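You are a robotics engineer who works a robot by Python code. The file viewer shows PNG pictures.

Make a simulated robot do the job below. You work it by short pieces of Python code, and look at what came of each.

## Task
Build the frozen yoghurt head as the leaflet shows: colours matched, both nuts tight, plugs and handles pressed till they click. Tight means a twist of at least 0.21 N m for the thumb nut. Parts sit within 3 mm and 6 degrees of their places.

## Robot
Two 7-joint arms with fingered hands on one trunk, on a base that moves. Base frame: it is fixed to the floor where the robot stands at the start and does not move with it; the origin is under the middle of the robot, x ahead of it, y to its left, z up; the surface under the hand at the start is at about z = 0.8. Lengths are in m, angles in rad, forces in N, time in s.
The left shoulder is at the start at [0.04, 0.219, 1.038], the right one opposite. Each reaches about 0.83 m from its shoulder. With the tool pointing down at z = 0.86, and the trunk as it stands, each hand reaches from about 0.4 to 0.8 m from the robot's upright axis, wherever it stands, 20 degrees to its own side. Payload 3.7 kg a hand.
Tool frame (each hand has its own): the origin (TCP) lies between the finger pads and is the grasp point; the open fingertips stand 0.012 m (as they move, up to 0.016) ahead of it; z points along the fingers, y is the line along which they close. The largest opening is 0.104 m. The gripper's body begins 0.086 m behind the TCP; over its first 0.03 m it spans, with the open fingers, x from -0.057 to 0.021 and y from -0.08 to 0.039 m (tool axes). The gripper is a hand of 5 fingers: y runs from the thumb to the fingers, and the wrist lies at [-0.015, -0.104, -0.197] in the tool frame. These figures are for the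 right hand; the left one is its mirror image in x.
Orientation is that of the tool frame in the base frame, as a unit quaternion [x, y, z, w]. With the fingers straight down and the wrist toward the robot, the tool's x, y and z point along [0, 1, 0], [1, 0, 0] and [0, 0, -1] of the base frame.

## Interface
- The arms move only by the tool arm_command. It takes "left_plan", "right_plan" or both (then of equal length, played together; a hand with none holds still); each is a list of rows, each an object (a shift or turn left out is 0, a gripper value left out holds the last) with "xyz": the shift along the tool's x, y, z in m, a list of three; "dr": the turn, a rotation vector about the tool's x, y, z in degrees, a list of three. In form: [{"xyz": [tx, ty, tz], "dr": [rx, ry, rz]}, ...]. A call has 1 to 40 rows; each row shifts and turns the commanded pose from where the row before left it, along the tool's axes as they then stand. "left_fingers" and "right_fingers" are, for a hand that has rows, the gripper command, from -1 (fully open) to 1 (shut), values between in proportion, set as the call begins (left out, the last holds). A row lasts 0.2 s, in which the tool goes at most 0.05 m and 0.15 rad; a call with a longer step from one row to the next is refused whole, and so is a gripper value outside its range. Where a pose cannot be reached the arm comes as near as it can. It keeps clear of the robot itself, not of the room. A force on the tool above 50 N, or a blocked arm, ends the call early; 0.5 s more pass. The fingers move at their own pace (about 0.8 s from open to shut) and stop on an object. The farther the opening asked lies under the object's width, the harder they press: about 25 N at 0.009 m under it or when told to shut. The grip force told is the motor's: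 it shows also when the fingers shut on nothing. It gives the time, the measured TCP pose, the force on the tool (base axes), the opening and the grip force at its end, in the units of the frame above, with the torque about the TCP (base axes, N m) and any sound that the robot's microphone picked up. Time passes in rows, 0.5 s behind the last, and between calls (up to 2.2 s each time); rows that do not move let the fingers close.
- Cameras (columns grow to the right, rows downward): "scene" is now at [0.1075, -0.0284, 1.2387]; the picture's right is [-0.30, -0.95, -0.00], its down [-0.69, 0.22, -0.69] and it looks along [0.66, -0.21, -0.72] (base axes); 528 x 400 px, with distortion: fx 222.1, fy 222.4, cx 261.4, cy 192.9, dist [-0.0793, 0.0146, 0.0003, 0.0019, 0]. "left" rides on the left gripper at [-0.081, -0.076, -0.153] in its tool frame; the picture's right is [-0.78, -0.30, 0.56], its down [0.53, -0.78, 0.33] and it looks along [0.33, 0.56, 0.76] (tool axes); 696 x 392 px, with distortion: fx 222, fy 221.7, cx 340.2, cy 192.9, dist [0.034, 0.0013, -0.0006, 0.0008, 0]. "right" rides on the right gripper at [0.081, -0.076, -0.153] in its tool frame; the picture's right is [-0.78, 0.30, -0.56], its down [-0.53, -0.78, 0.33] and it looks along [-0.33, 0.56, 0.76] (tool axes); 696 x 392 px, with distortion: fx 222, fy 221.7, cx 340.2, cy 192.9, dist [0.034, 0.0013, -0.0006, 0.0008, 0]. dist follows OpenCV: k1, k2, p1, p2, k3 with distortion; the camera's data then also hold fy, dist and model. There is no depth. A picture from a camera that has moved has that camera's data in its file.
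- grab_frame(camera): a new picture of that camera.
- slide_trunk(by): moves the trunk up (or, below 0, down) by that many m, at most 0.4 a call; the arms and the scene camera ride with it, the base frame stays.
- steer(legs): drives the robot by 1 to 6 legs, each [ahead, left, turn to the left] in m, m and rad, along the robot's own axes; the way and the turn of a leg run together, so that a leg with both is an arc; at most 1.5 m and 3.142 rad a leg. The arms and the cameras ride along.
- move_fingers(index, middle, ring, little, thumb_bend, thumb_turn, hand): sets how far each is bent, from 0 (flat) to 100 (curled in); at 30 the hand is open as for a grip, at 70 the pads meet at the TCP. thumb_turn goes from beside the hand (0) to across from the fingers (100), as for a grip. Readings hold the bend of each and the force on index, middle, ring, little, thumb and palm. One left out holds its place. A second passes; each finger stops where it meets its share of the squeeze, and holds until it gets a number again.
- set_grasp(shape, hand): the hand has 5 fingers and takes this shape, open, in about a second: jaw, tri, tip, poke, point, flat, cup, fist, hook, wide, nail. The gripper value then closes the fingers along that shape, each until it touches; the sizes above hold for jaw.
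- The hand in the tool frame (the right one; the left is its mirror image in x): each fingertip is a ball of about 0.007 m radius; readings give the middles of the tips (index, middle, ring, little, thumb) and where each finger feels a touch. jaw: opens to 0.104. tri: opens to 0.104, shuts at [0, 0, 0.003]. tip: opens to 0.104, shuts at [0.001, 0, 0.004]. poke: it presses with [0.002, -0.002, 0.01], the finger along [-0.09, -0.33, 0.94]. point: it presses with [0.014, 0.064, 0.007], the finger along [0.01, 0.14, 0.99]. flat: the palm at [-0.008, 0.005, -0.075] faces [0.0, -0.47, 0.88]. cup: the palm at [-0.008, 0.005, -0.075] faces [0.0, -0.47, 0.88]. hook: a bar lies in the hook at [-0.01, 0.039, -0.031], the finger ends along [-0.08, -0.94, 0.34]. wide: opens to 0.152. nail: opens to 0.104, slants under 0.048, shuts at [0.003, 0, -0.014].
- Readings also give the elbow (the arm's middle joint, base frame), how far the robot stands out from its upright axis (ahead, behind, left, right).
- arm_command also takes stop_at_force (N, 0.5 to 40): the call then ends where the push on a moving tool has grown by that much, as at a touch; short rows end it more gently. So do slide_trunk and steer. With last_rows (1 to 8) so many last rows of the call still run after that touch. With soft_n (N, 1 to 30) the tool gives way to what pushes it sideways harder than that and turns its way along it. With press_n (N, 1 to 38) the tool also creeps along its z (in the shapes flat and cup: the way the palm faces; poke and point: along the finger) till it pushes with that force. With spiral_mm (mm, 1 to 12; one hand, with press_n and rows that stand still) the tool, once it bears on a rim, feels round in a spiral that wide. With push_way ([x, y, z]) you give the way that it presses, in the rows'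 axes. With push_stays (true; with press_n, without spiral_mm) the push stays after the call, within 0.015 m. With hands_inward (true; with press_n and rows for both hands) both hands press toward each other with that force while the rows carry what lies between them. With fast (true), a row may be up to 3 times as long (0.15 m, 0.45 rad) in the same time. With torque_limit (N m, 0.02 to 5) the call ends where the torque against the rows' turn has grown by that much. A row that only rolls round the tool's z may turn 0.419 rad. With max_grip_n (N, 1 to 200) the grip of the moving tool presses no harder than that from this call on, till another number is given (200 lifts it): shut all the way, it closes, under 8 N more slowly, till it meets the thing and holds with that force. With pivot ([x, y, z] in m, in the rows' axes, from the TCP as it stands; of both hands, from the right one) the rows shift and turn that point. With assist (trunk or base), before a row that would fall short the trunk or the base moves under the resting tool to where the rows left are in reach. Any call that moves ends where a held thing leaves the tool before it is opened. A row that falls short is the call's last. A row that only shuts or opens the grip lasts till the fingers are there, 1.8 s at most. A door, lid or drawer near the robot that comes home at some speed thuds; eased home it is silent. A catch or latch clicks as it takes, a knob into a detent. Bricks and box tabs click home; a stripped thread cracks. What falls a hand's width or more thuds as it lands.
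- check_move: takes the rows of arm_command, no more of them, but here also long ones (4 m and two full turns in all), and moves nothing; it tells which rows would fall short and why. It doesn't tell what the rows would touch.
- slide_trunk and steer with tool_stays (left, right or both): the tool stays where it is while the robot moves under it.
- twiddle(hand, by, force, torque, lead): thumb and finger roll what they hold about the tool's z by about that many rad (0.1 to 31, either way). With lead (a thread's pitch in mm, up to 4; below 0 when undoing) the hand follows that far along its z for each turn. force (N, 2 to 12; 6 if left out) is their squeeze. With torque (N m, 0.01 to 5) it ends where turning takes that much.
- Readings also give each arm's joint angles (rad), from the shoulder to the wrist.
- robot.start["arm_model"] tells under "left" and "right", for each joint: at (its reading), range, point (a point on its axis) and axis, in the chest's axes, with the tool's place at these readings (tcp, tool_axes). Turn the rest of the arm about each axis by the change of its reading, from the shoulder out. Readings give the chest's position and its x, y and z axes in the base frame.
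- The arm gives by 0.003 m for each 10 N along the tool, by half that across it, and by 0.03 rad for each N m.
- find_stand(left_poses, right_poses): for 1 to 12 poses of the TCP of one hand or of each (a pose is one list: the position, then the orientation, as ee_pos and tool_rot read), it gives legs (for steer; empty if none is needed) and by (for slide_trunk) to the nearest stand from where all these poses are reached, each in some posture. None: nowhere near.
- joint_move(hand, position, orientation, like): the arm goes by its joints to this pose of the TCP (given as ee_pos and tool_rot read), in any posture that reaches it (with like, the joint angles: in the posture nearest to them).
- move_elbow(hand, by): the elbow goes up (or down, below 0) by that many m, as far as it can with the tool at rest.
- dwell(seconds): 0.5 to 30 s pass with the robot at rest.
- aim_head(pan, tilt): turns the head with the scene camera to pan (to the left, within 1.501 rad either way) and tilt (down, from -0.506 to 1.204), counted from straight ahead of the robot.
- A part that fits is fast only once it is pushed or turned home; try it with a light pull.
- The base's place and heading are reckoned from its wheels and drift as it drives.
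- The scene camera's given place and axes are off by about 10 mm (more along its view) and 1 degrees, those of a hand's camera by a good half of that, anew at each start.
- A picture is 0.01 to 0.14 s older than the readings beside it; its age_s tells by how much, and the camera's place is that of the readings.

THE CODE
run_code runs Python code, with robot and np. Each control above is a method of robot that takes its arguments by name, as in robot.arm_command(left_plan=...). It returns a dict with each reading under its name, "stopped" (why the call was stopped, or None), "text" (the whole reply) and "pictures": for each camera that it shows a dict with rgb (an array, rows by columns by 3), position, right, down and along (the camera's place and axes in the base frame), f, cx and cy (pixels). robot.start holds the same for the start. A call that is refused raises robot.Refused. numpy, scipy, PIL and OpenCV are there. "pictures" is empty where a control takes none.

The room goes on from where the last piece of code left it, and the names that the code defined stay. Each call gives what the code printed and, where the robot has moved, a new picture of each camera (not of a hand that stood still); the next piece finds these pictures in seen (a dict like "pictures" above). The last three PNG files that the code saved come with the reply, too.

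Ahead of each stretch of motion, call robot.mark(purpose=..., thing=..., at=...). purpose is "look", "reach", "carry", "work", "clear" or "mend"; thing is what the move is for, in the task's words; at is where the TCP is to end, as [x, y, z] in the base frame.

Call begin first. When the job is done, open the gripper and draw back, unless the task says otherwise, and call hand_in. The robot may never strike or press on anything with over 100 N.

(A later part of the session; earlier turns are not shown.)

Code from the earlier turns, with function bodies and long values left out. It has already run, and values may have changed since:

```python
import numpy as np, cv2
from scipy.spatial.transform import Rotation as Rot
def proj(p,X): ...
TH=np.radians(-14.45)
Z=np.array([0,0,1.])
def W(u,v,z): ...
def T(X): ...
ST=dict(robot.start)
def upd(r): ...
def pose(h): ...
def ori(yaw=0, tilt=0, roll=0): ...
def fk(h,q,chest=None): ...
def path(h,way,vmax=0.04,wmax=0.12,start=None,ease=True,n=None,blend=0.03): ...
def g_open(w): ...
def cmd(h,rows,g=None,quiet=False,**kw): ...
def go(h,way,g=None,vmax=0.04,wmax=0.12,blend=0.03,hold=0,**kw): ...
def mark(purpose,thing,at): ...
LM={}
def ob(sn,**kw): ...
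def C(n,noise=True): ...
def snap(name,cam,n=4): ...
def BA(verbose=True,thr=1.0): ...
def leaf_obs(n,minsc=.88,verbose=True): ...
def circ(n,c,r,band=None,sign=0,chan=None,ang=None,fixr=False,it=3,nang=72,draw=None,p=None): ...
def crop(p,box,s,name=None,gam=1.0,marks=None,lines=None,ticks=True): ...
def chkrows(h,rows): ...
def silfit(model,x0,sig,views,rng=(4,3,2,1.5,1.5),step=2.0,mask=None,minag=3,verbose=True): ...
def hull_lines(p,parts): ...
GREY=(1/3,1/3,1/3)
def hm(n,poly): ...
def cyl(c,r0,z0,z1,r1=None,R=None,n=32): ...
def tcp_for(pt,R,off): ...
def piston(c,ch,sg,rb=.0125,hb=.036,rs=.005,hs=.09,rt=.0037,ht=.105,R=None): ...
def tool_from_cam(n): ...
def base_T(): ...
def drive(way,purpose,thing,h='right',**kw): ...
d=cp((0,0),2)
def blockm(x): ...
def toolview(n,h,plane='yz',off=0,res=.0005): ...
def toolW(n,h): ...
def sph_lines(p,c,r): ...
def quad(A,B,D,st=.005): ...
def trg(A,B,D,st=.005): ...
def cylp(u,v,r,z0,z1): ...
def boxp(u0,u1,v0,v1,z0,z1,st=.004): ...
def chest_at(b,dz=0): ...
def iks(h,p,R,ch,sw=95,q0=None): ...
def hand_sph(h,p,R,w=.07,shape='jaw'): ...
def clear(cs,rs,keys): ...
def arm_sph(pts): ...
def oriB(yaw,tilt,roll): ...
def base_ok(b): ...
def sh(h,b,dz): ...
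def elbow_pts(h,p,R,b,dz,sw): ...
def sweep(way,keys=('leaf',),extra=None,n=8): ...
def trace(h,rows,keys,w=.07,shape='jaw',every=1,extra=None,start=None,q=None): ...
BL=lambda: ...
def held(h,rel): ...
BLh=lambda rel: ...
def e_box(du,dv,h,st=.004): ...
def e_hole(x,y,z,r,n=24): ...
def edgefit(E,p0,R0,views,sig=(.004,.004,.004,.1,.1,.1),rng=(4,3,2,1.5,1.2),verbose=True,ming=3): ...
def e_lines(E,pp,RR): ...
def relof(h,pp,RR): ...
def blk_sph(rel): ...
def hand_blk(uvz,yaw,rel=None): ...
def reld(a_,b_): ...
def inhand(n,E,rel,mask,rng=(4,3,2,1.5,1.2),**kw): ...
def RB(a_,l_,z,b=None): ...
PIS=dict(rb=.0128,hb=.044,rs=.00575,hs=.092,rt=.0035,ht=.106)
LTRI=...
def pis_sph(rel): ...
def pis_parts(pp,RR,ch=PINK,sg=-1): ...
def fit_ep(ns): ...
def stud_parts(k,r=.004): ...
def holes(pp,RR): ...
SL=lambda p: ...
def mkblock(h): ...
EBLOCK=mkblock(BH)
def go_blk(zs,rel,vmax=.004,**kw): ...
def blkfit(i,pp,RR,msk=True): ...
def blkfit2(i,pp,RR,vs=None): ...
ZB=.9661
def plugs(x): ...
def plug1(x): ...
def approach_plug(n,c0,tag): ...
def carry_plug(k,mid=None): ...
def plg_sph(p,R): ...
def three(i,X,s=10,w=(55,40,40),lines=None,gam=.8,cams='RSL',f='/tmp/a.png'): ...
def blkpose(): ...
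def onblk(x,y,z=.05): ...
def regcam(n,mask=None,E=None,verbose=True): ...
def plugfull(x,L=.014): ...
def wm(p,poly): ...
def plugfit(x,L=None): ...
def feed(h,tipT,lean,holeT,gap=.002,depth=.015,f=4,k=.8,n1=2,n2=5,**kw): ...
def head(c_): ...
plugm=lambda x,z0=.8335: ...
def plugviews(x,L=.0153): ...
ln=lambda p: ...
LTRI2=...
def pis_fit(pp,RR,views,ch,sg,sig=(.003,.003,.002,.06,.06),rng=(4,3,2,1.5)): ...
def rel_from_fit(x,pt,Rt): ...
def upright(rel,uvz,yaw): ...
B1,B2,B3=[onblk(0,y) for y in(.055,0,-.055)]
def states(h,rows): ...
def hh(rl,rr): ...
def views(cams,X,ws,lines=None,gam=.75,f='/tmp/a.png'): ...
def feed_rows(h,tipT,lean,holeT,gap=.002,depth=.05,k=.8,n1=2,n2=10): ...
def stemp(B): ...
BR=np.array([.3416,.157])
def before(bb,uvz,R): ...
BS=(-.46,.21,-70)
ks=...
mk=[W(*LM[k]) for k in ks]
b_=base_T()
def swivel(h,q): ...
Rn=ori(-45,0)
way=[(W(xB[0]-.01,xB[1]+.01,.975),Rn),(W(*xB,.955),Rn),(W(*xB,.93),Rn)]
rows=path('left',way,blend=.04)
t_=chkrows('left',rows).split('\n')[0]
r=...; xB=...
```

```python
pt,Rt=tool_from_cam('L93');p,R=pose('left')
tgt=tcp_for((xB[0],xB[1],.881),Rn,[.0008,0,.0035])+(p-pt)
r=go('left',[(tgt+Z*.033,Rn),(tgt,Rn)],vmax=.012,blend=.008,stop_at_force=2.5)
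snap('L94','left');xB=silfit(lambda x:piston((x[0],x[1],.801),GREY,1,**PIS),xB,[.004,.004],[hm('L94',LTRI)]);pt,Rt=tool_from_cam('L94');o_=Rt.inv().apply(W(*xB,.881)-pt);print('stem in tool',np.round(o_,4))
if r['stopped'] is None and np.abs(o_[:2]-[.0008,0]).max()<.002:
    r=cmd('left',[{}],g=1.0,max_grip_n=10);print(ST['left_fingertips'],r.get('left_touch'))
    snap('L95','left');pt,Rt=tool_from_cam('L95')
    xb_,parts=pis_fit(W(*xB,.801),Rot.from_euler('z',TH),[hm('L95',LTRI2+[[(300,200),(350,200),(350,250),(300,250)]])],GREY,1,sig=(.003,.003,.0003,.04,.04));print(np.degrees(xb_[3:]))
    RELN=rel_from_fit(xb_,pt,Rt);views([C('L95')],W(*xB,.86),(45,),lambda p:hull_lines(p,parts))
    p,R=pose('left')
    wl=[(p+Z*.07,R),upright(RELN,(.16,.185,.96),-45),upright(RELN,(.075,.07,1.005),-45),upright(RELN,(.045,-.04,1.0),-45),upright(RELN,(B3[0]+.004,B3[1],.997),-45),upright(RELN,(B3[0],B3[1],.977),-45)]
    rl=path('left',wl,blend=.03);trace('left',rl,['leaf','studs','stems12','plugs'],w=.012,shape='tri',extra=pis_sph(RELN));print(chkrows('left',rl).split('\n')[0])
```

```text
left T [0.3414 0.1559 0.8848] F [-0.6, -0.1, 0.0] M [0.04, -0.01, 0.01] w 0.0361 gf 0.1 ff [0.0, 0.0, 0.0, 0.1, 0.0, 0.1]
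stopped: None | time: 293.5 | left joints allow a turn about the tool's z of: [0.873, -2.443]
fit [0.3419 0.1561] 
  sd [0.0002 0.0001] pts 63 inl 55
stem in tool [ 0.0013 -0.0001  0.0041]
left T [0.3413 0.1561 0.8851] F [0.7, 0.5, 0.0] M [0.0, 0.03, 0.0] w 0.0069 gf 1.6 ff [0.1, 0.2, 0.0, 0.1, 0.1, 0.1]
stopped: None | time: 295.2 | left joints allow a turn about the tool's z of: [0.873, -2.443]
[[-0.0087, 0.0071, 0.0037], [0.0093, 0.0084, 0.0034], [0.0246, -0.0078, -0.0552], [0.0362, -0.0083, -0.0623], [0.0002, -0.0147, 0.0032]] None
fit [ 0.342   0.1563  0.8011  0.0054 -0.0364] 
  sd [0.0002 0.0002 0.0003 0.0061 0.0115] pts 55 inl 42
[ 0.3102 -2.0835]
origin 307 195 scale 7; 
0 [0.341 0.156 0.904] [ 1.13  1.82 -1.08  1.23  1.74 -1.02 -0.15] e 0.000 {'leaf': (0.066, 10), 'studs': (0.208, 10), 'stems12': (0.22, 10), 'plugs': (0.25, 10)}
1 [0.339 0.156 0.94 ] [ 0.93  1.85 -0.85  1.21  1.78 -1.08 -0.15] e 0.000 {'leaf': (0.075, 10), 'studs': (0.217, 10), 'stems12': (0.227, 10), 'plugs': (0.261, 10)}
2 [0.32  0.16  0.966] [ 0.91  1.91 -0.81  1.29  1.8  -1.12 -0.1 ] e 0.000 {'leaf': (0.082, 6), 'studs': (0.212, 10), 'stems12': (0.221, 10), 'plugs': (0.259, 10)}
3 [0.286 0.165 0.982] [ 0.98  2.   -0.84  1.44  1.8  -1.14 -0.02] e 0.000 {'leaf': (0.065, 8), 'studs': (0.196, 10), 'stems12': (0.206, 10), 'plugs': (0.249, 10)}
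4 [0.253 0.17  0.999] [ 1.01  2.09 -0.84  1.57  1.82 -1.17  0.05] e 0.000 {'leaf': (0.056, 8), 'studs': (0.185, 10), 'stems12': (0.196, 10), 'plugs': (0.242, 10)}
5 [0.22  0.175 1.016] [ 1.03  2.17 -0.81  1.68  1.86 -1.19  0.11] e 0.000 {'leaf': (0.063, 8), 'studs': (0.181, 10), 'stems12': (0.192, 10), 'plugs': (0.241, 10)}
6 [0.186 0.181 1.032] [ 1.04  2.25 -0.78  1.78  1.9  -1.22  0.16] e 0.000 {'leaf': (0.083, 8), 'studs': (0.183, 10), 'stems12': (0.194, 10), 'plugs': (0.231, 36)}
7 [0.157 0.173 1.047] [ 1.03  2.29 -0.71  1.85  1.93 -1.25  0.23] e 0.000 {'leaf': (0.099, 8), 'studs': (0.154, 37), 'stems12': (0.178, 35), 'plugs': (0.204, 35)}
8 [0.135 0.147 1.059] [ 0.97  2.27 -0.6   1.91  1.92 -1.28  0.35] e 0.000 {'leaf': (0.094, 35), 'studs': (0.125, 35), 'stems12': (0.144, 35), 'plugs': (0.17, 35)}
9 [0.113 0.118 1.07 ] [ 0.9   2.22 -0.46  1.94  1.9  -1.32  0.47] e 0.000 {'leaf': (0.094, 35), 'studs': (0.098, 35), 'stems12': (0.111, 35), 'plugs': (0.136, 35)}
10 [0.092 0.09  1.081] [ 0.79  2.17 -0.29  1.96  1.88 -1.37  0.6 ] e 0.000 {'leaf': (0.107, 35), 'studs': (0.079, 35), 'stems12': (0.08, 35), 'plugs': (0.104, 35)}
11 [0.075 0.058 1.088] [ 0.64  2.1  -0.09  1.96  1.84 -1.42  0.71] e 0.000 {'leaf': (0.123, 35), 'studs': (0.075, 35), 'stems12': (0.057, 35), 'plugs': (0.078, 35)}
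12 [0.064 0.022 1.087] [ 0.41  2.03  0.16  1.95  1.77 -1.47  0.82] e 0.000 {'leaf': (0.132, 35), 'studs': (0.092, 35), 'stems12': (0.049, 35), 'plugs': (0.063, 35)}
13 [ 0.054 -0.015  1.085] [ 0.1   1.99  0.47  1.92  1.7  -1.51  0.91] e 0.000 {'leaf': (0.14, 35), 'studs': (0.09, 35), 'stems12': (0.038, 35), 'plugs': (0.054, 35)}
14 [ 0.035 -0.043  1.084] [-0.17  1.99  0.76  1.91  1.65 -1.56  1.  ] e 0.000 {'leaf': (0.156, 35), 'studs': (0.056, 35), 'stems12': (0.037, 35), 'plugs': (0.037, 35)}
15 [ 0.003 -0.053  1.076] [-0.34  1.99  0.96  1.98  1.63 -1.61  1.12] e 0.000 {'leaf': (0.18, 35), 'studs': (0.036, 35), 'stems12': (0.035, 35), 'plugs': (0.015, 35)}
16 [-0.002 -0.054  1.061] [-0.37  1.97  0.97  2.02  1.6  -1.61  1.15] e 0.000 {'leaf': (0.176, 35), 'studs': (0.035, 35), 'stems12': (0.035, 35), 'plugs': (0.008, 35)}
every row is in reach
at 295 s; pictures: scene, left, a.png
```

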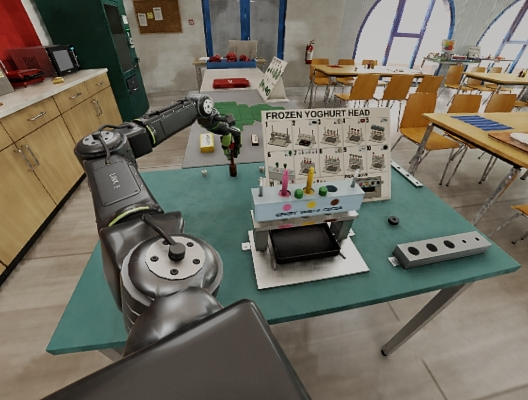

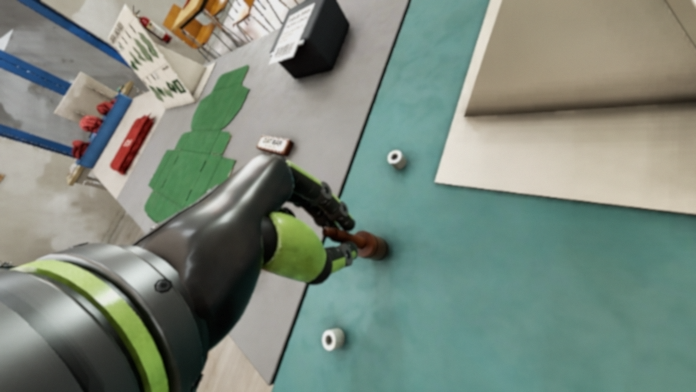

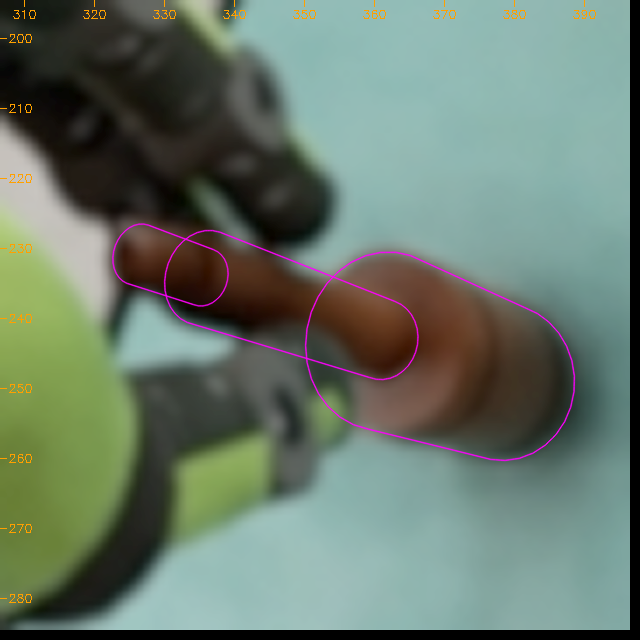

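```python
r=cmd('left',[{}]*2,g=1.0);print(ST['left_fingertips'],r.get('left_touch'))
snap('L96','left');pt,Rt=tool_from_cam('L96')
xb_,parts=pis_fit(W(*xB,.801),Rot.from_euler('z',TH),[hm('L96',LTRI2+[[(300,200),(350,200),(350,250),(300,250)]])],GREY,1,sig=(.003,.003,.0003,.03,.03));print(np.degrees(xb_[3:]))
RELN=rel_from_fit(xb_,pt,Rt);views([C('L96')],W(*xB,.86),(45,),lambda p:hull_lines(p,parts))
```

```text
left T [0.3413 0.156  0.8849] F [-0.2, 0.5, -0.8] M [0.01, 0.0, 0.0] w 0.0043 gf 8.7 ff [2.5, 3.7, 0.0, 0.1, 5.5, 0.0]
stopped: None | time: 296.1 | left joints allow a turn about the tool's z of: [0.873, -2.443]
[[-0.0084, 0.0057, 0.0036], [0.0093, 0.0071, 0.0038], [0.0254, -0.0065, -0.0601], [0.0352, -0.0071, -0.0663], [0.0003, -0.012, 0.0037]] [[-0.0042, 0.0031, 0.0048], [0.0047, 0.0039, 0.0035], None, None, [-0.0001, -0.0064, 0.0021]]
fit [0.3402 0.1573 0.8011 0.0182 0.0045] 
  sd [0.0002 0.0002 0.0003 0.0052 0.0117] pts 58 inl 49
[1.0454 0.2581]
origin 307 195 scale 7;
at 296 s; pictures: scene, a.png
```

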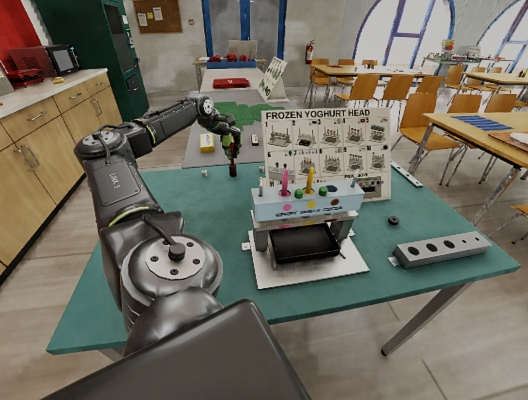

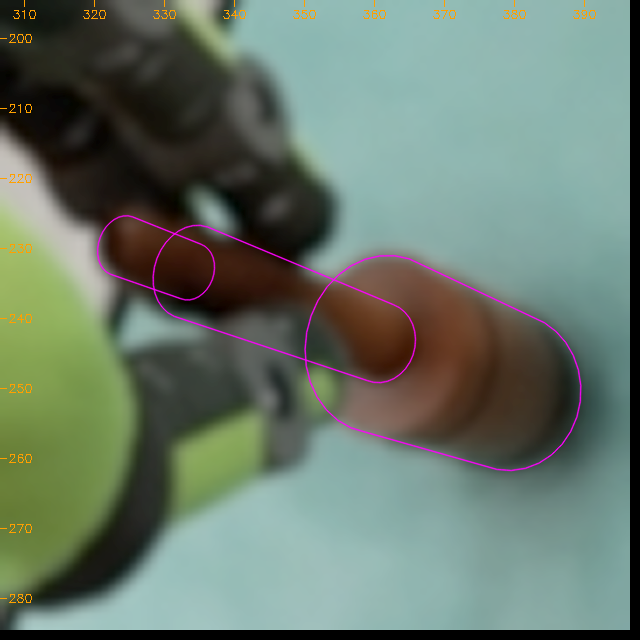

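```python
p,R=pose('left')
wl=[(p+Z*.07,R),upright(RELN,(.16,.185,.96),-45),upright(RELN,(.075,.07,1.005),-45),upright(RELN,(.045,-.04,1.0),-45),upright(RELN,(B3[0]+.004,B3[1],.997),-45),upright(RELN,(B3[0],B3[1],.978),-45)]
rl=path('left',wl,blend=.03);t_=chkrows('left',rl).split('\n')[0];print(t_)
if t_.startswith('every'):
    mark('carry','brown piston',upright(RELN,(B3[0],B3[1],.9176),-45)[0])
    r=cmd('left',rl);print(T(ST['left_elbow']),ST['left_joint angles'])
    snap('S97','scene');snap('L97','left')
    cS=regcam('S97');cL=regcam('L97',LTRI2+[[(345,225),(395,235),(395,270),(345,270)]])
    pt,Rt=tool_from_cam('L97');pp,RR=pt+Rt.apply(RELN[0]),Rt*RELN[1];uv=proj(cS,pp+Z*.08)
    xP,parts=pis_fit(pp,RR,[wm(cL,LTRI2+[[(300,200),(350,200),(350,250),(300,250)]]),wm(cS,[[(uv[0]-25,uv[1]-40),(uv[0]+25,uv[1]-40),(uv[0]+25,uv[1]+6),(uv[0]-25,uv[1]+6)]])],GREY,1,sig=(.003,.003,.002,.03,.03));print(np.degrees(xP[3:]),'foot - bore mm',np.round((xP[:3]-B3)*1000,1))
    views([cL,cS],W(B3[0],B3[1],.99),(53,26),lambda p:hull_lines(p,parts)+e_lines(EBLOCK[12:],*blkpose()))
```

```text
every row is in reach
left T [-0.0004 -0.0564  1.0588] F [-0.3, -0.1, -1.3] M [-0.01, -0.01, 0.03] w 0.0037 gf 9.6 ff [3.9, 7.9, 0.1, 0.0, 8.2, 0.1]
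stopped: None | time: 300.8 | left joints allow a turn about the tool's z of: [2.793, -1.571]
[-0.0022  0.315   1.2378] [0.01, 2.21, 0.415, 2.056, 1.733, -1.278, 1.152]
S97 shift [-0.   0.2 -0.2] rot [-0.03  0.06  0.02]
L97 shift [-0.1  0.1 -0.1] rot [-0.02 -0.04 -0.06]
fit [-0.002  -0.0569  0.9764 -0.0275 -0.0066] 
  sd [0.0003 0.0002 0.0005 0.0044 0.0091] pts 98 inl 87
[-1.5756 -0.3791] foot - bore mm [ 1.6 -3.7 10.3]
origin 322 197 scale 6; origin 306 154 scale 12;
at 301 s; pictures: scene, left, a.png
```

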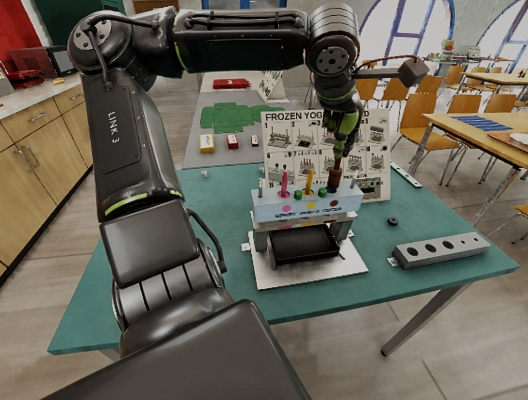

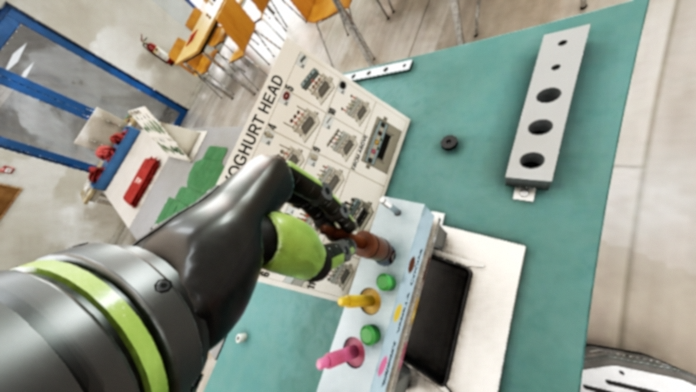

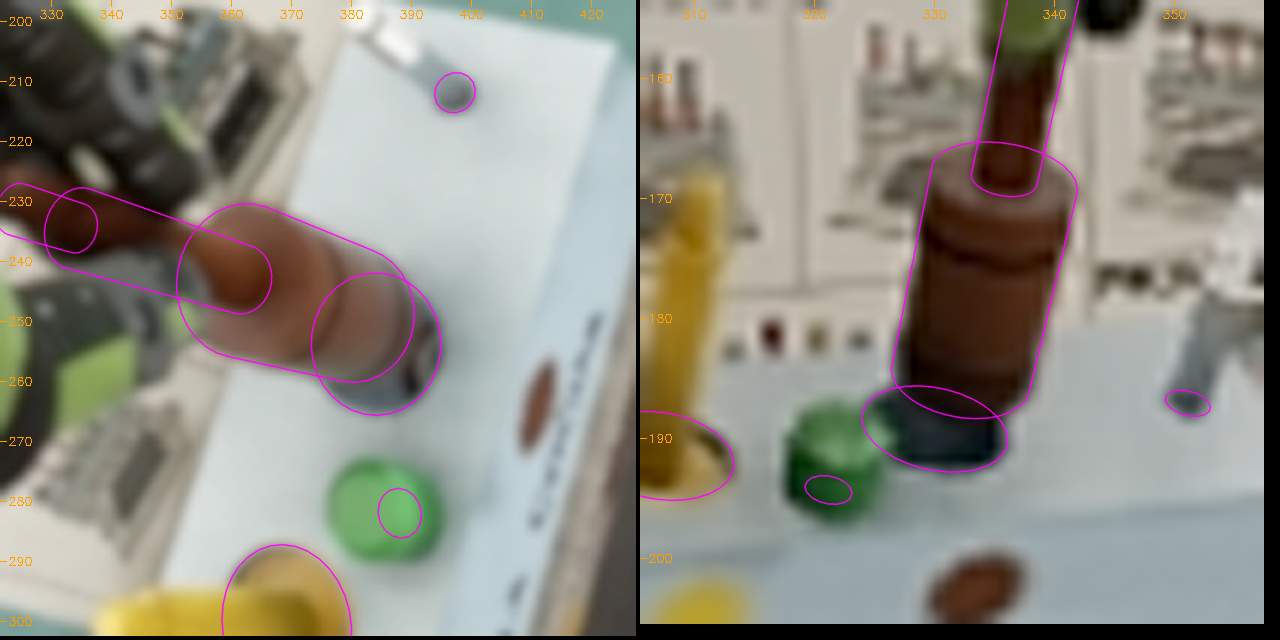

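```python
rl,z0=feed_rows('left',xP[:3],xP[3:],B3,depth=.052,n2=11)
r=cmd('left',rl,stop_at_force=3);print('depth mm',round((z0-pose('left')[0][2])*1000,1))
snap('L98','left');snap('S98','scene')
views([C('L98'),C('S98')],W(B3[0],B3[1],.99),(64,40))
```

```text
left T [-0.0019 -0.055   1.0493] F [0.5, -0.1, 0.9] M [0.03, -0.03, 0.01] w 0.0035 gf 9.4 ff [4.9, 9.9, 0.1, 0.1, 9.2, 0.0]
stopped: stopped in row 4 (left hand): the force on the tool changed by as much as was asked; the commanded pose now lies on the row's line, as far along as the tool got | time: 302.2 | left joints allow a turn about the tool's z of: [2.967, -1.571] | stopped in row 4 (left hand): the force on the tool changed by as much as was asked; the commanded pose now lies on the row's line, as far along as the tool got
depth mm -0.8
origin 306 181 scale 5; origin 291 140 scale 8;
at 302 s; pictures: scene, left, a.png
```

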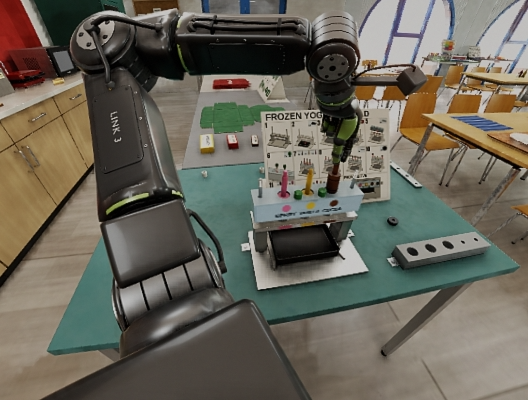

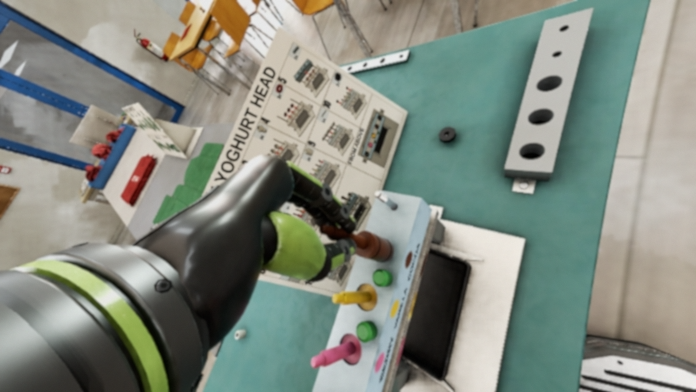

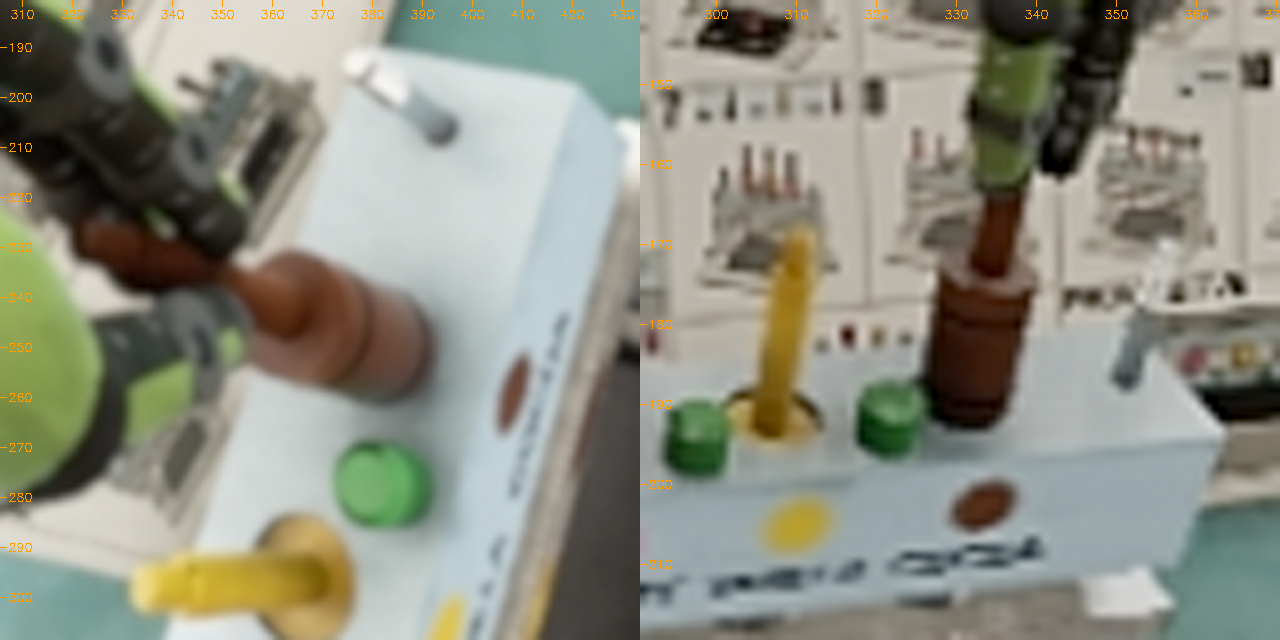

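```python
cS=regcam('S98',[[(322,140),(345,140),(342,196),(322,196)]]);cL=regcam('L98',LTRI2+[[(345,225),(397,235),(397,270),(345,270)]])
pt,Rt=tool_from_cam('L98');pp,RR=pt+Rt.apply(RELN[0]),Rt*RELN[1];uv=proj(cS,pp+Z*.08)
vL=wm(cL,LTRI2+[[(300,200),(350,200),(350,250),(300,250)]]);vS=wm(cS,[[(uv[0]-25,uv[1]-40),(uv[0]+25,uv[1]-40),(uv[0]+25,uv[1]+6),(uv[0]-25,uv[1]+6)],[(315,184),(326,184),(326,197),(315,197)]])
pp=W(*T(pp)[:2],ZB)
for vs in([vL],[vL,vS]):
    xP,parts=pis_fit(pp,RR,vs,GREY,1,sig=(.003,.003,.0002,.03,.03));print(np.degrees(xP[3:]),'foot - bore mm',np.round((xP[:3]-B3)*1000,1))
views([cL,cS],W(B3[0],B3[1],.975),(32,16),lambda p:hull_lines(p,parts)+e_lines(EBLOCK[12:],*blkpose()),gam=.55)
views([cL,cS],W(B3[0],B3[1],.975),(32,16),gam=.5,f='/tmp/b.png')
```

```text
S98 shift [ 0.   0.3 -0.4] rot [-0.03  0.06  0.01]
L98 shift [ 0.1 -0.1 -0. ] rot [-0.08  0.01  0.03]
fit [-0.0071 -0.0526  0.9661  0.0163  0.0495] 
  sd [0.0002 0.0001 0.0002 0.0047 0.011 ] pts 63 inl 54
[0.9324 2.8334] foot - bore mm [-3.5  0.6  0. ]
fit [-0.0072 -0.0527  0.9661  0.0137  0.0546] 
  sd [0.0002 0.0001 0.0002 0.0044 0.0082] pts 100 inl 90
[0.787  3.1259] foot - bore mm [-3.6  0.5  0. ]
origin 344 215 scale 10; origin 314 169 scale 20; 
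origin 344 215 scale 10; origin 314 169 scale 20;
at 302 s; pictures: a.png, b.png
```

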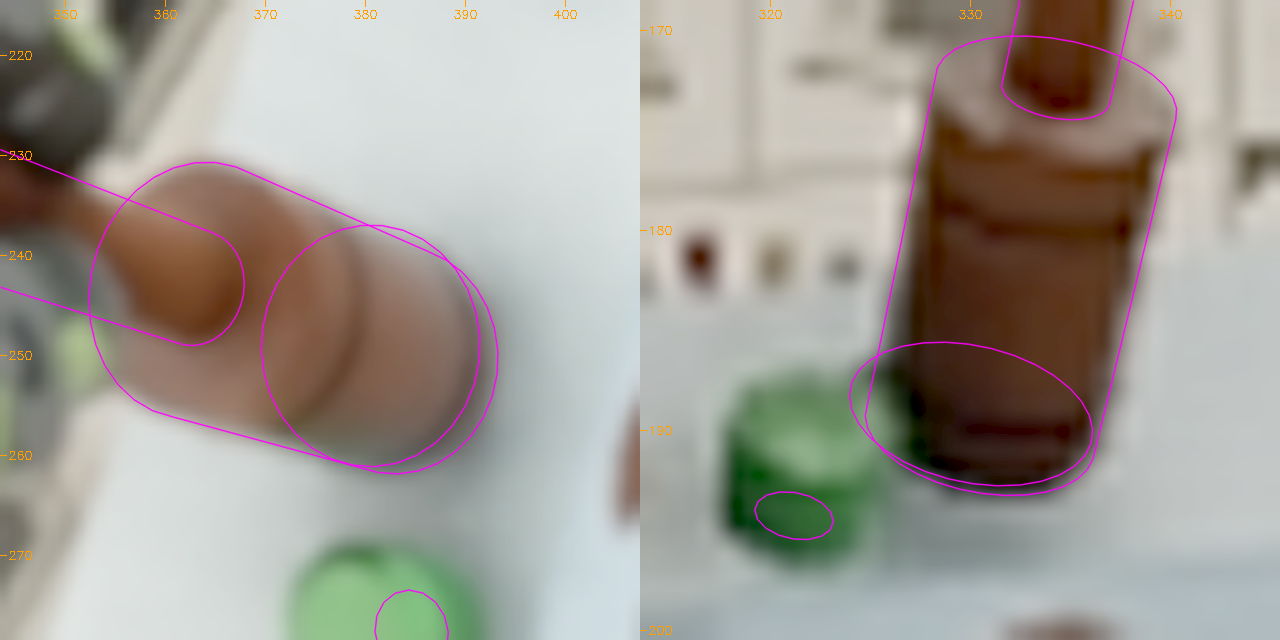

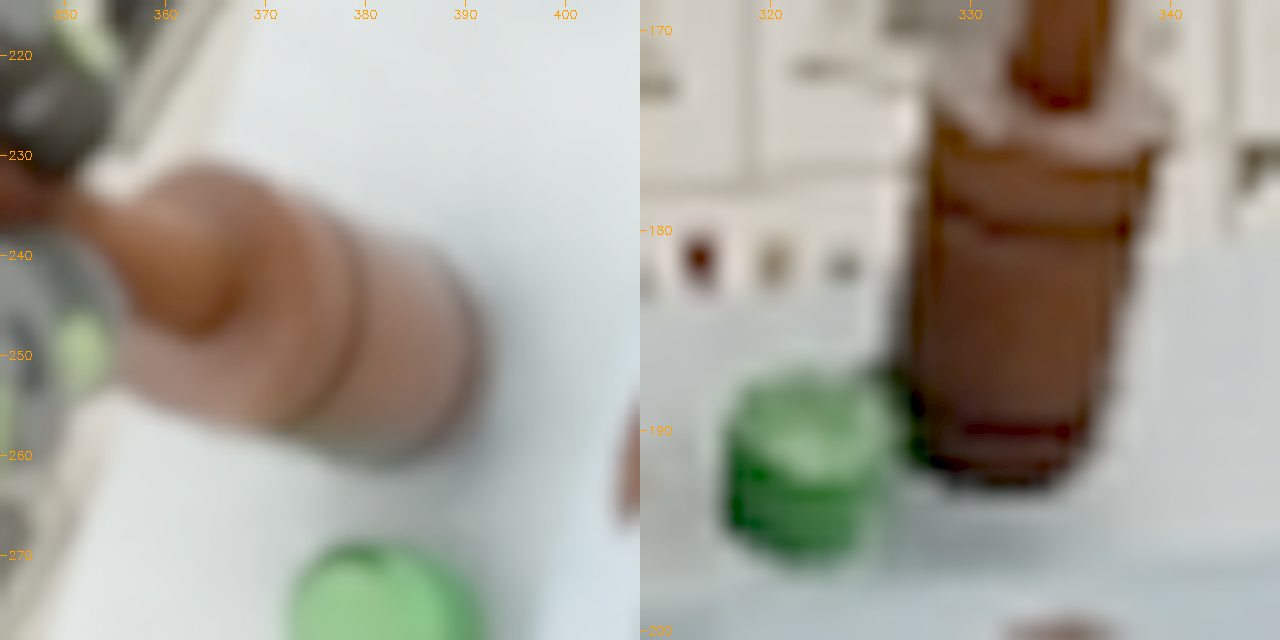

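```python
mark('mend','brown piston',upright(RELN,(B3[0],B3[1],.9176),-45)[0])
rl,z0=feed_rows('left',B3+[-.0028,.0004,0],[.010,.045],B3,depth=.052,n1=1,n2=11)
r=cmd('left',rl,stop_at_force=3);print('depth mm',round((z0-pose('left')[0][2])*1000,1))
snap('L99','left');snap('S99','scene')
views([C('L99'),C('S99')],W(B3[0],B3[1],.99),(64,40))
```

```text
left T [-0.0033 -0.0541  1.001 ] F [0.2, 0.8, 0.6] M [-0.02, 0.01, 0.01] w 0.0045 gf 8.5 ff [3.5, 7.2, 0.0, 0.1, 7.4, 0.1]
stopped: stopped in row 12 (left hand): the force on the tool changed by as much as was asked; the commanded pose now lies on the row's line, as far along as the tool got | time: 305.4 | left joints allow a turn about the tool's z of: [3.84, -2.094] | stopped in row 12 (left hand): the force on the tool changed by as much as was asked; the commanded pose now lies on the row's line, as far along as the tool got
depth mm 48.4
origin 283 175 scale 5; origin 292 140 scale 8;
at 305 s; pictures: scene, left, a.png
```

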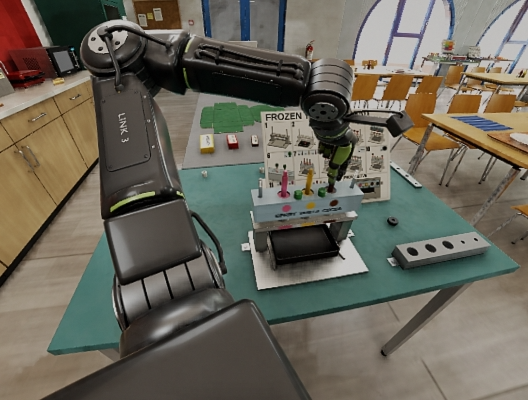

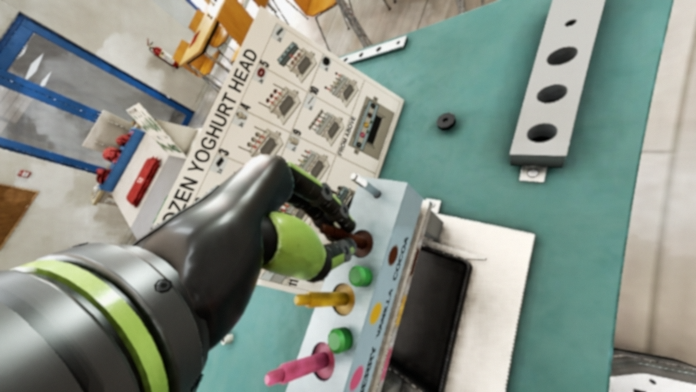

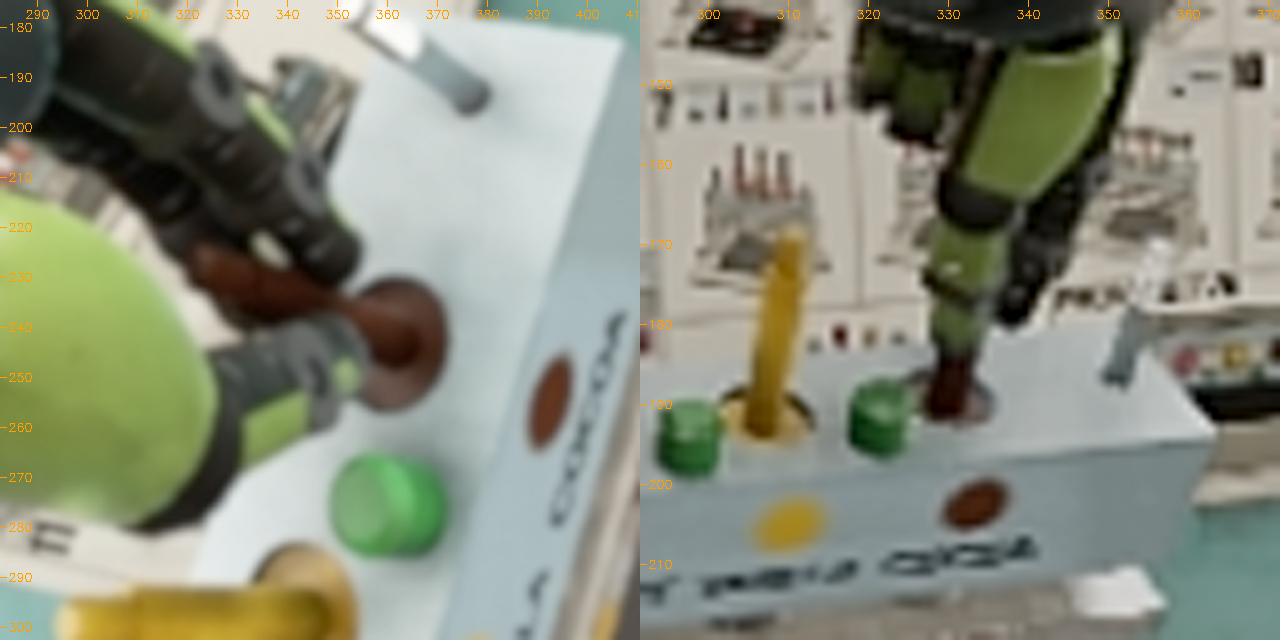

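```python
WHT=(1,0,0)
def spc(c_,r_=.009,h_=.016,R=None): return [(cyl(c_,r_,0,h_,R=R),WHT,-1)]
xs=silfit(lambda x:spc((x[0],x[1],.801),x[2],x[3]),[.352,.046,.009,.016],[.003,.003,.002,.003],[C(n) for n in['L93','L94','R52','R53','L59','L60']],step=1.)
xs1=silfit(lambda x:spc((x[0],x[1],.801),xs[2],xs[3]),[.3575,.2652],[.003,.003],[C(n) for n in['L93','L94','L59','R58']],step=1.)
for n in['L94','R53']: f_=circ(n,[xs[0],xs[1],.801+xs[3]],.0043,sign=1,band=.002);print(n,f_['c'],f_['r'])
views([C('L94'),C('R53'),C('L60')],W(xs[0],xs[1],.81),(20,26,20),lambda p:hull_lines(p,spc((xs[0],xs[1],.801),xs[2],xs[3])))
SP2=xs[:2];SP1=xs1
Rs=ori(-73,3);p,R=pose('left')
way=[(p+Z*.06,R),(W(.075,.06,1.065),ori(-50,2)),(W(.22,.19,1.0),ori(-62,3)),(W(.345,.14,.90),Rs),(W(SP2[0],SP2[1]+.005,.862),Rs),(W(*SP2,.845),Rs)]
rows=path('left',way,blend=.04);trace('left',rows,['leaf','stems','studs','left'],w=.034,shape='tri');print(chkrows('left',rows+path('left',[(W(*SP2,.812),Rs)],start=way[-1])).split('\n')[0])
```

```text
fit [0.3525 0.0446 0.0087 0.0168] 
  sd [0.0001 0.0001 0.0001 0.0001] pts 316 inl 171
fit [0.3582 0.2642] 
  sd [0.0001 0.0001] pts 198 inl 142
L94 [0.3516 0.0448 0.8178] 0.0035621194069745074
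R53 [0.3528 0.0432 0.8178] 0.004198315928324348
origin 375 139 scale 16; origin 73 91 scale 12; origin 353 158 scale 16; 
0 [-0.003 -0.054  1.02 ] [-0.03  2.2   0.36  2.16  1.62 -1.22  1.25] e 0.000 {'leaf': (0.177, 22), 'stems': (0.01, 12), 'studs': (0.019, 15), 'left': (0.321, 33)}
1 [ 0.    -0.049  1.05 ] [ 0.03  2.24  0.36  2.1   1.71 -1.25  1.17] e 0.000 {'leaf': (0.189, 22), 'stems': (0.02, 15), 'studs': (0.039, 15), 'left': (0.332, 33)}
2 [ 0.017 -0.025  1.062] [ 0.21  2.27  0.18  2.09  1.79 -1.18  1.03] e 0.000 {'leaf': (0.18, 22), 'stems': (0.025, 12), 'studs': (0.068, 15), 'left': (0.334, 12)}
3 [0.038 0.007 1.063] [ 0.4   2.32 -0.06  2.1   1.87 -1.08  0.86] e 0.000 {'leaf': (0.161, 22), 'stems': (0.038, 12), 'studs': (0.09, 12), 'left': (0.31, 12)}
4 [0.06  0.038 1.064] [ 0.53  2.39 -0.26  2.09  1.96 -0.99  0.66] e 0.000 {'leaf': (0.142, 22), 'stems': (0.049, 12), 'studs': (0.076, 12), 'left': (0.289, 12)}
5 [0.084 0.066 1.06 ] [ 0.61  2.44 -0.43  2.06  2.06 -0.92  0.45] e 0.000 {'leaf': (0.12, 22), 'stems': (0.072, 12), 'studs': (0.078, 12), 'left': (0.27, 12)}
6 [0.11  0.092 1.049] [ 0.66  2.46 -0.57  2.01  2.14 -0.86  0.24] e 0.000 {'leaf': (0.096, 18), 'stems': (0.104, 12), 'studs': (0.094, 12), 'left': (0.253, 12)}
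7 [0.137 0.116 1.037] [ 0.69  2.46 -0.7   1.94  2.22 -0.83  0.02] e 0.000 {'leaf': (0.073, 19), 'stems': (0.137, 13), 'studs': (0.119, 13), 'left': (0.24, 12)}
8 [0.164 0.14  1.025] [ 0.71  2.44 -0.81  1.86  2.31 -0.82 -0.19] e 0.000 {'leaf': (0.06, 19), 'stems': (0.168, 10), 'studs': (0.149, 13), 'left': (0.227, 12)}
9 [0.191 0.164 1.013] [ 0.73  2.41 -0.9   1.76  2.4  -0.83 -0.39] e 0.000 {'leaf': (0.061, 16), 'stems': (0.185, 10), 'studs': (0.167, 10), 'left': (0.212, 12)}
10 [0.218 0.18  0.998] [ 0.73  2.35 -0.96  1.64  2.46 -0.86 -0.56] e 0.000 {'leaf': (0.062, 17), 'stems': (0.202, 10), 'studs': (0.178, 10), 'left': (0.206, 12)}
11 [0.246 0.179 0.979] [ 0.71  2.25 -0.98  1.52  2.5  -0.88 -0.68] e 0.000 {'leaf': (0.059, 8), 'stems': (0.21, 10), 'studs': (0.185, 10), 'left': (0.211, 12)}
12 [0.275 0.168 0.956] [ 0.65  2.14 -0.96  1.38  2.52 -0.9  -0.78] e 0.000 {'leaf': (0.056, 8), 'stems': (0.215, 10), 'studs': (0.191, 10), 'left': (0.224, 13)}
13 [0.303 0.157 0.933] [ 0.56  2.02 -0.9   1.21  2.55 -0.94 -0.89] e 0.000 {'leaf': (0.07, 8), 'stems': (0.226, 10), 'studs': (0.203, 10), 'left': (0.241, 13)}
14 [0.33  0.143 0.911] [ 0.38  1.9  -0.74  1.02  2.58 -1.   -1.  ] e 0.000 {'leaf': (0.09, 6), 'stems': (0.24, 10), 'studs': (0.219, 10), 'left': (0.217, 33)}
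15 [0.345 0.12  0.893] [ 0.07  1.82 -0.45  0.89  2.59 -1.02 -1.04] e 0.000 {'leaf': (0.087, 10), 'stems': (0.237, 33), 'studs': (0.194, 33), 'left': (0.199, 33)}
16 [0.349 0.086 0.877] [-0.3   1.79 -0.09  0.84  2.58 -0.99 -1.01] e 0.000 {'leaf': (0.052, 10), 'stems': (0.213, 33), 'studs': (0.171, 33), 'left': (0.187, 33)}
17 [0.352 0.05  0.857] [-0.75  1.8   0.35  0.77  2.56 -0.95 -0.99] e 0.000 {'leaf': (0.017, 10), 'stems': (0.187, 33), 'studs': (0.146, 33), 'left': (0.175, 33)}
18 [0.352 0.045 0.845] [-0.86  1.8   0.45  0.77  2.56 -0.94 -1.  ] e 0.000 {'leaf': (0.014, 10), 'stems': (0.182, 33), 'studs': (0.14, 33), 'left': (0.168, 33)}
every row is in reach
at 305 s; pictures: scene, a.png
```

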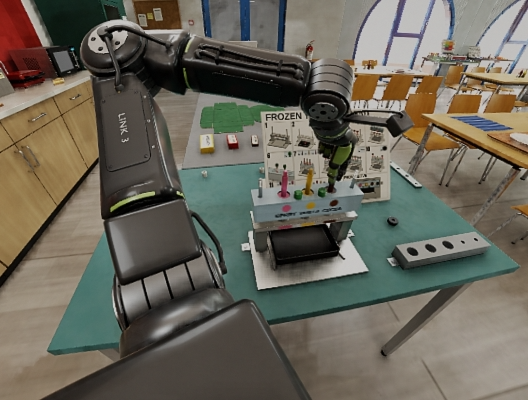

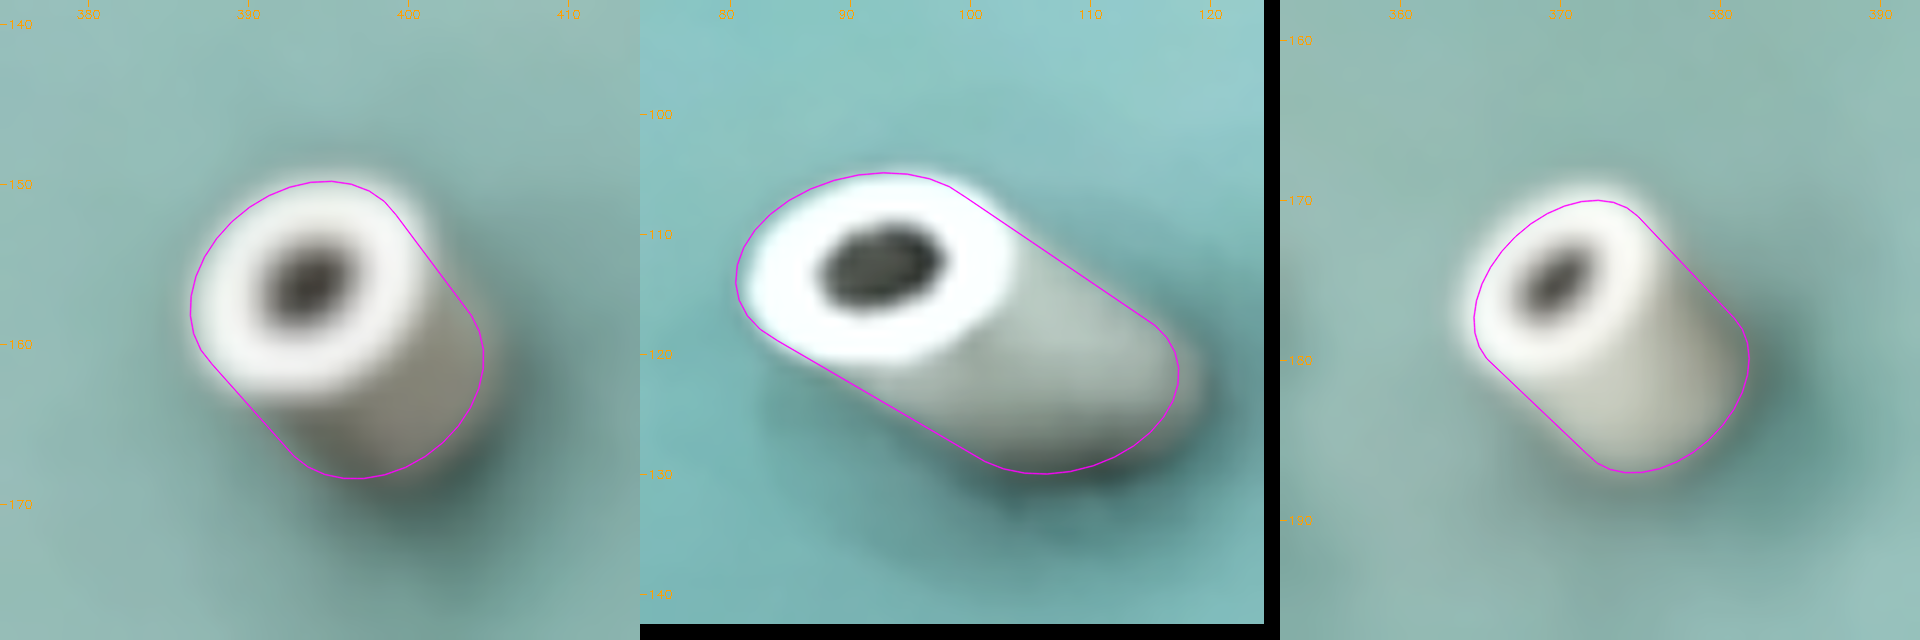

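```python
Rs=ori(-76,3);SP2=np.array([.3523,.0452])
way=[(p+Z*.06,R),(W(.075,.06,1.065),ori(-50,2)),(W(.22,.19,1.0),ori(-62,3)),(W(.345,.14,.895),Rs),(W(SP2[0],SP2[1]+.006,.852),Rs),(W(*SP2,.84),Rs)]
rows=path('left',way,blend=.04);t_=chkrows('left',rows+path('left',[(W(*SP2,.812),Rs)],start=way[-1])).split('\n')[0];print(t_)
print([clear(*hand_sph('left',*s_,.034,'tri'),['leaf'])['leaf'][0] for s_ in states('left',rows)[-5:]])
if t_.startswith('every'):
    mark('clear','brown piston',way[0][0])
    r=cmd('left',[{}],g=g_open(.034),quiet=True)
    mark('reach','spacer',W(*SP2,.815))
    r=cmd('left',rows);print(T(ST['left_elbow']),ST['left_joint angles'])
    snap('L100','left');snap('S100','scene')
    f_=circ('L100',[*SP2,.818],.0043,sign=1,band=.003);f2=circ('L100',[*f_['c'][:2],.818],.009,sign=-1,band=.002);print(f_['c'],f_['r'],f2['c'],f2['r'],f2['inl'])
    views([C('L100'),C('S100')],W(*SP2,.82),(40,80),lambda p:hull_lines(p,spc((*f_['c'][:2],.801),.009,.017)))
```

```text
every row is in reach
[0.09, 0.085, 0.063, 0.026, 0.021]
left T [0.3526 0.0457 0.839 ] F [-0.5, 0.0, 0.7] M [0.01, -0.01, 0.01] w 0.0352 gf 0.1 ff [0.1, 0.1, 0.0, 0.0, 0.1, 0.0]
stopped: None | time: 312.0 | left joints allow a turn about the tool's z of: [0.175, -2.443]
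[0.0746 0.2918 1.0293] [1.311, 1.421, -1.271, 0.731, 2.058, -1.101, -0.929]
[0.3526 0.0456 0.818 ] 0.003993092570767614 [0.3526 0.0457 0.818 ] 0.009096216592222827 68
origin 311 198 scale 8; origin 181 87 scale 4;
at 312 s; pictures: scene, left, a.png
```

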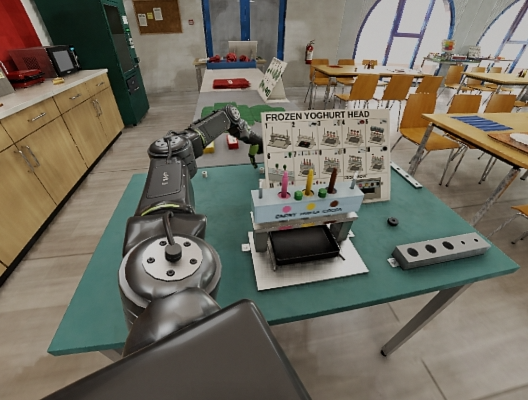

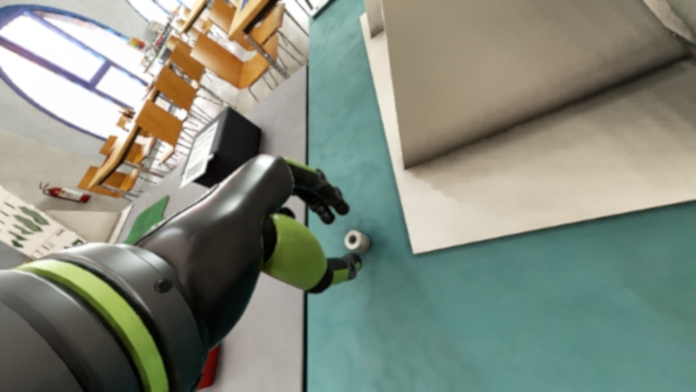

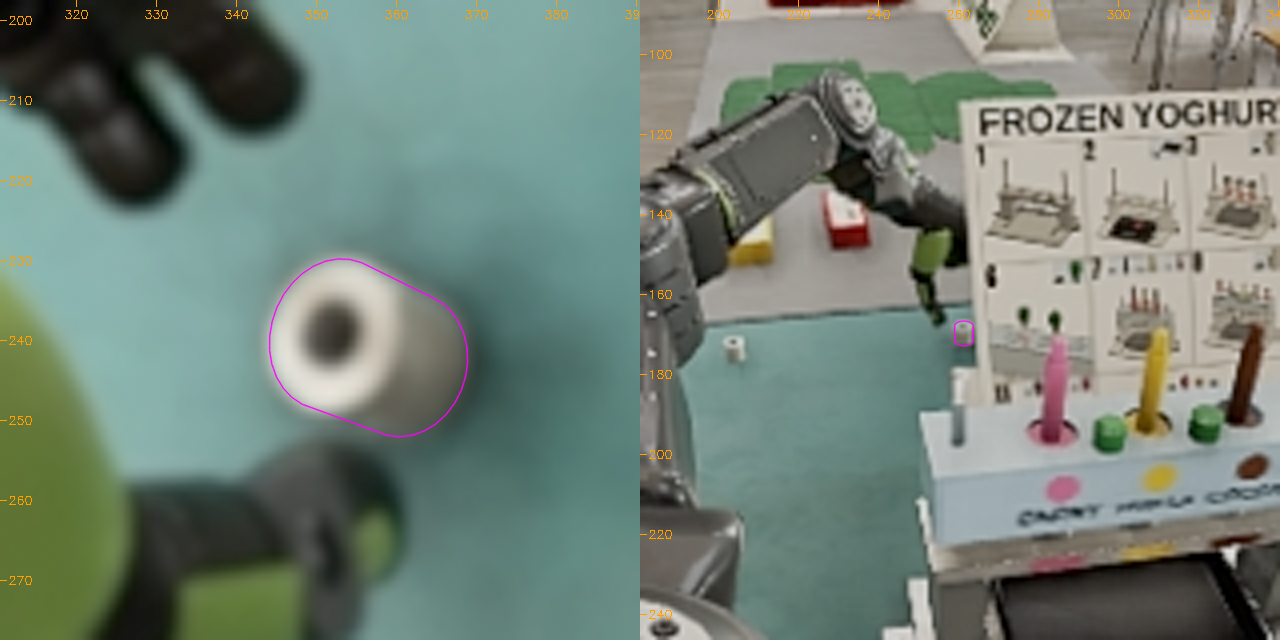

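```python
def pick_spacer(n,c0,Rs,tag):
    pt,Rt=tool_from_cam(n);p,R=pose('left')
    tgt=tcp_for((c0[0],c0[1],.8125),Rs,[.0006,-.0005,.0037])+(p-pt)*[1,1,0]
    r=go('left',[(tgt+Z*.017,Rs),(tgt,Rs)],vmax=.008,blend=.003,stop_at_force=2.5)
    snap(tag+'a','left');f_=circ(tag+'a',[*c0[:2],.818],.0043,sign=1,band=.003);pt,Rt=tool_from_cam(tag+'a');o_=Rt.inv().apply(W(*f_['c'][:2],.8125)-pt);print('spacer in tool',np.round(o_,4),f_['r'])
    if np.abs(o_[:2]).max()<.0025 and o_[2]<.006:
        r=cmd('left',[{}]*3,g=1.0,max_grip_n=10);print(ST['left_fingertips'],r.get('left_touch'))
    snap(tag+'b','left');views([C(tag+'a'),C(tag+'b')],W(*c0[:2],.81),(32,32),lambda p:hull_lines(p,spc((*f_['c'][:2],.801),.009,.017)));return f_['c']
cs2=pick_spacer('L100',f2['c'],Rs,'L101')
```

```text
left T [0.3509 0.0466 0.8159] F [-1.0, -0.8, -0.5] M [0.01, -0.04, -0.02] w 0.0352 gf 0.1 ff [0.1, 0.0, 0.1, 0.1, 0.0, 0.0]
stopped: None | time: 313.4 | left joints allow a turn about the tool's z of: [0.175, -2.443]
spacer in tool [ 0.0003 -0.0003  0.0037] 0.003907294912155282
left T [0.3509 0.0469 0.8163] F [0.4, 0.1, 0.5] M [-0.01, 0.03, 0.01] w 0.0093 gf 6.6 ff [2.6, 4.3, 0.1, 0.0, 6.5, 0.0]
stopped: None | time: 315.3 | left joints allow a turn about the tool's z of: [0.175, -2.443]
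[[-0.0087, 0.0106, 0.0039], [0.0089, 0.0123, 0.0041], [0.0251, -0.0067, -0.0595], [0.0363, -0.0079, -0.0671], [-0.0002, -0.0143, 0.0032]] [[-0.0048, 0.0058, 0.0046], [0.006, 0.0083, 0.004], None, None, [-0.0004, -0.0075, 0.0031]]
origin 308 205 scale 10; origin 309 205 scale 10;
at 315 s; pictures: scene, left, a.png
```

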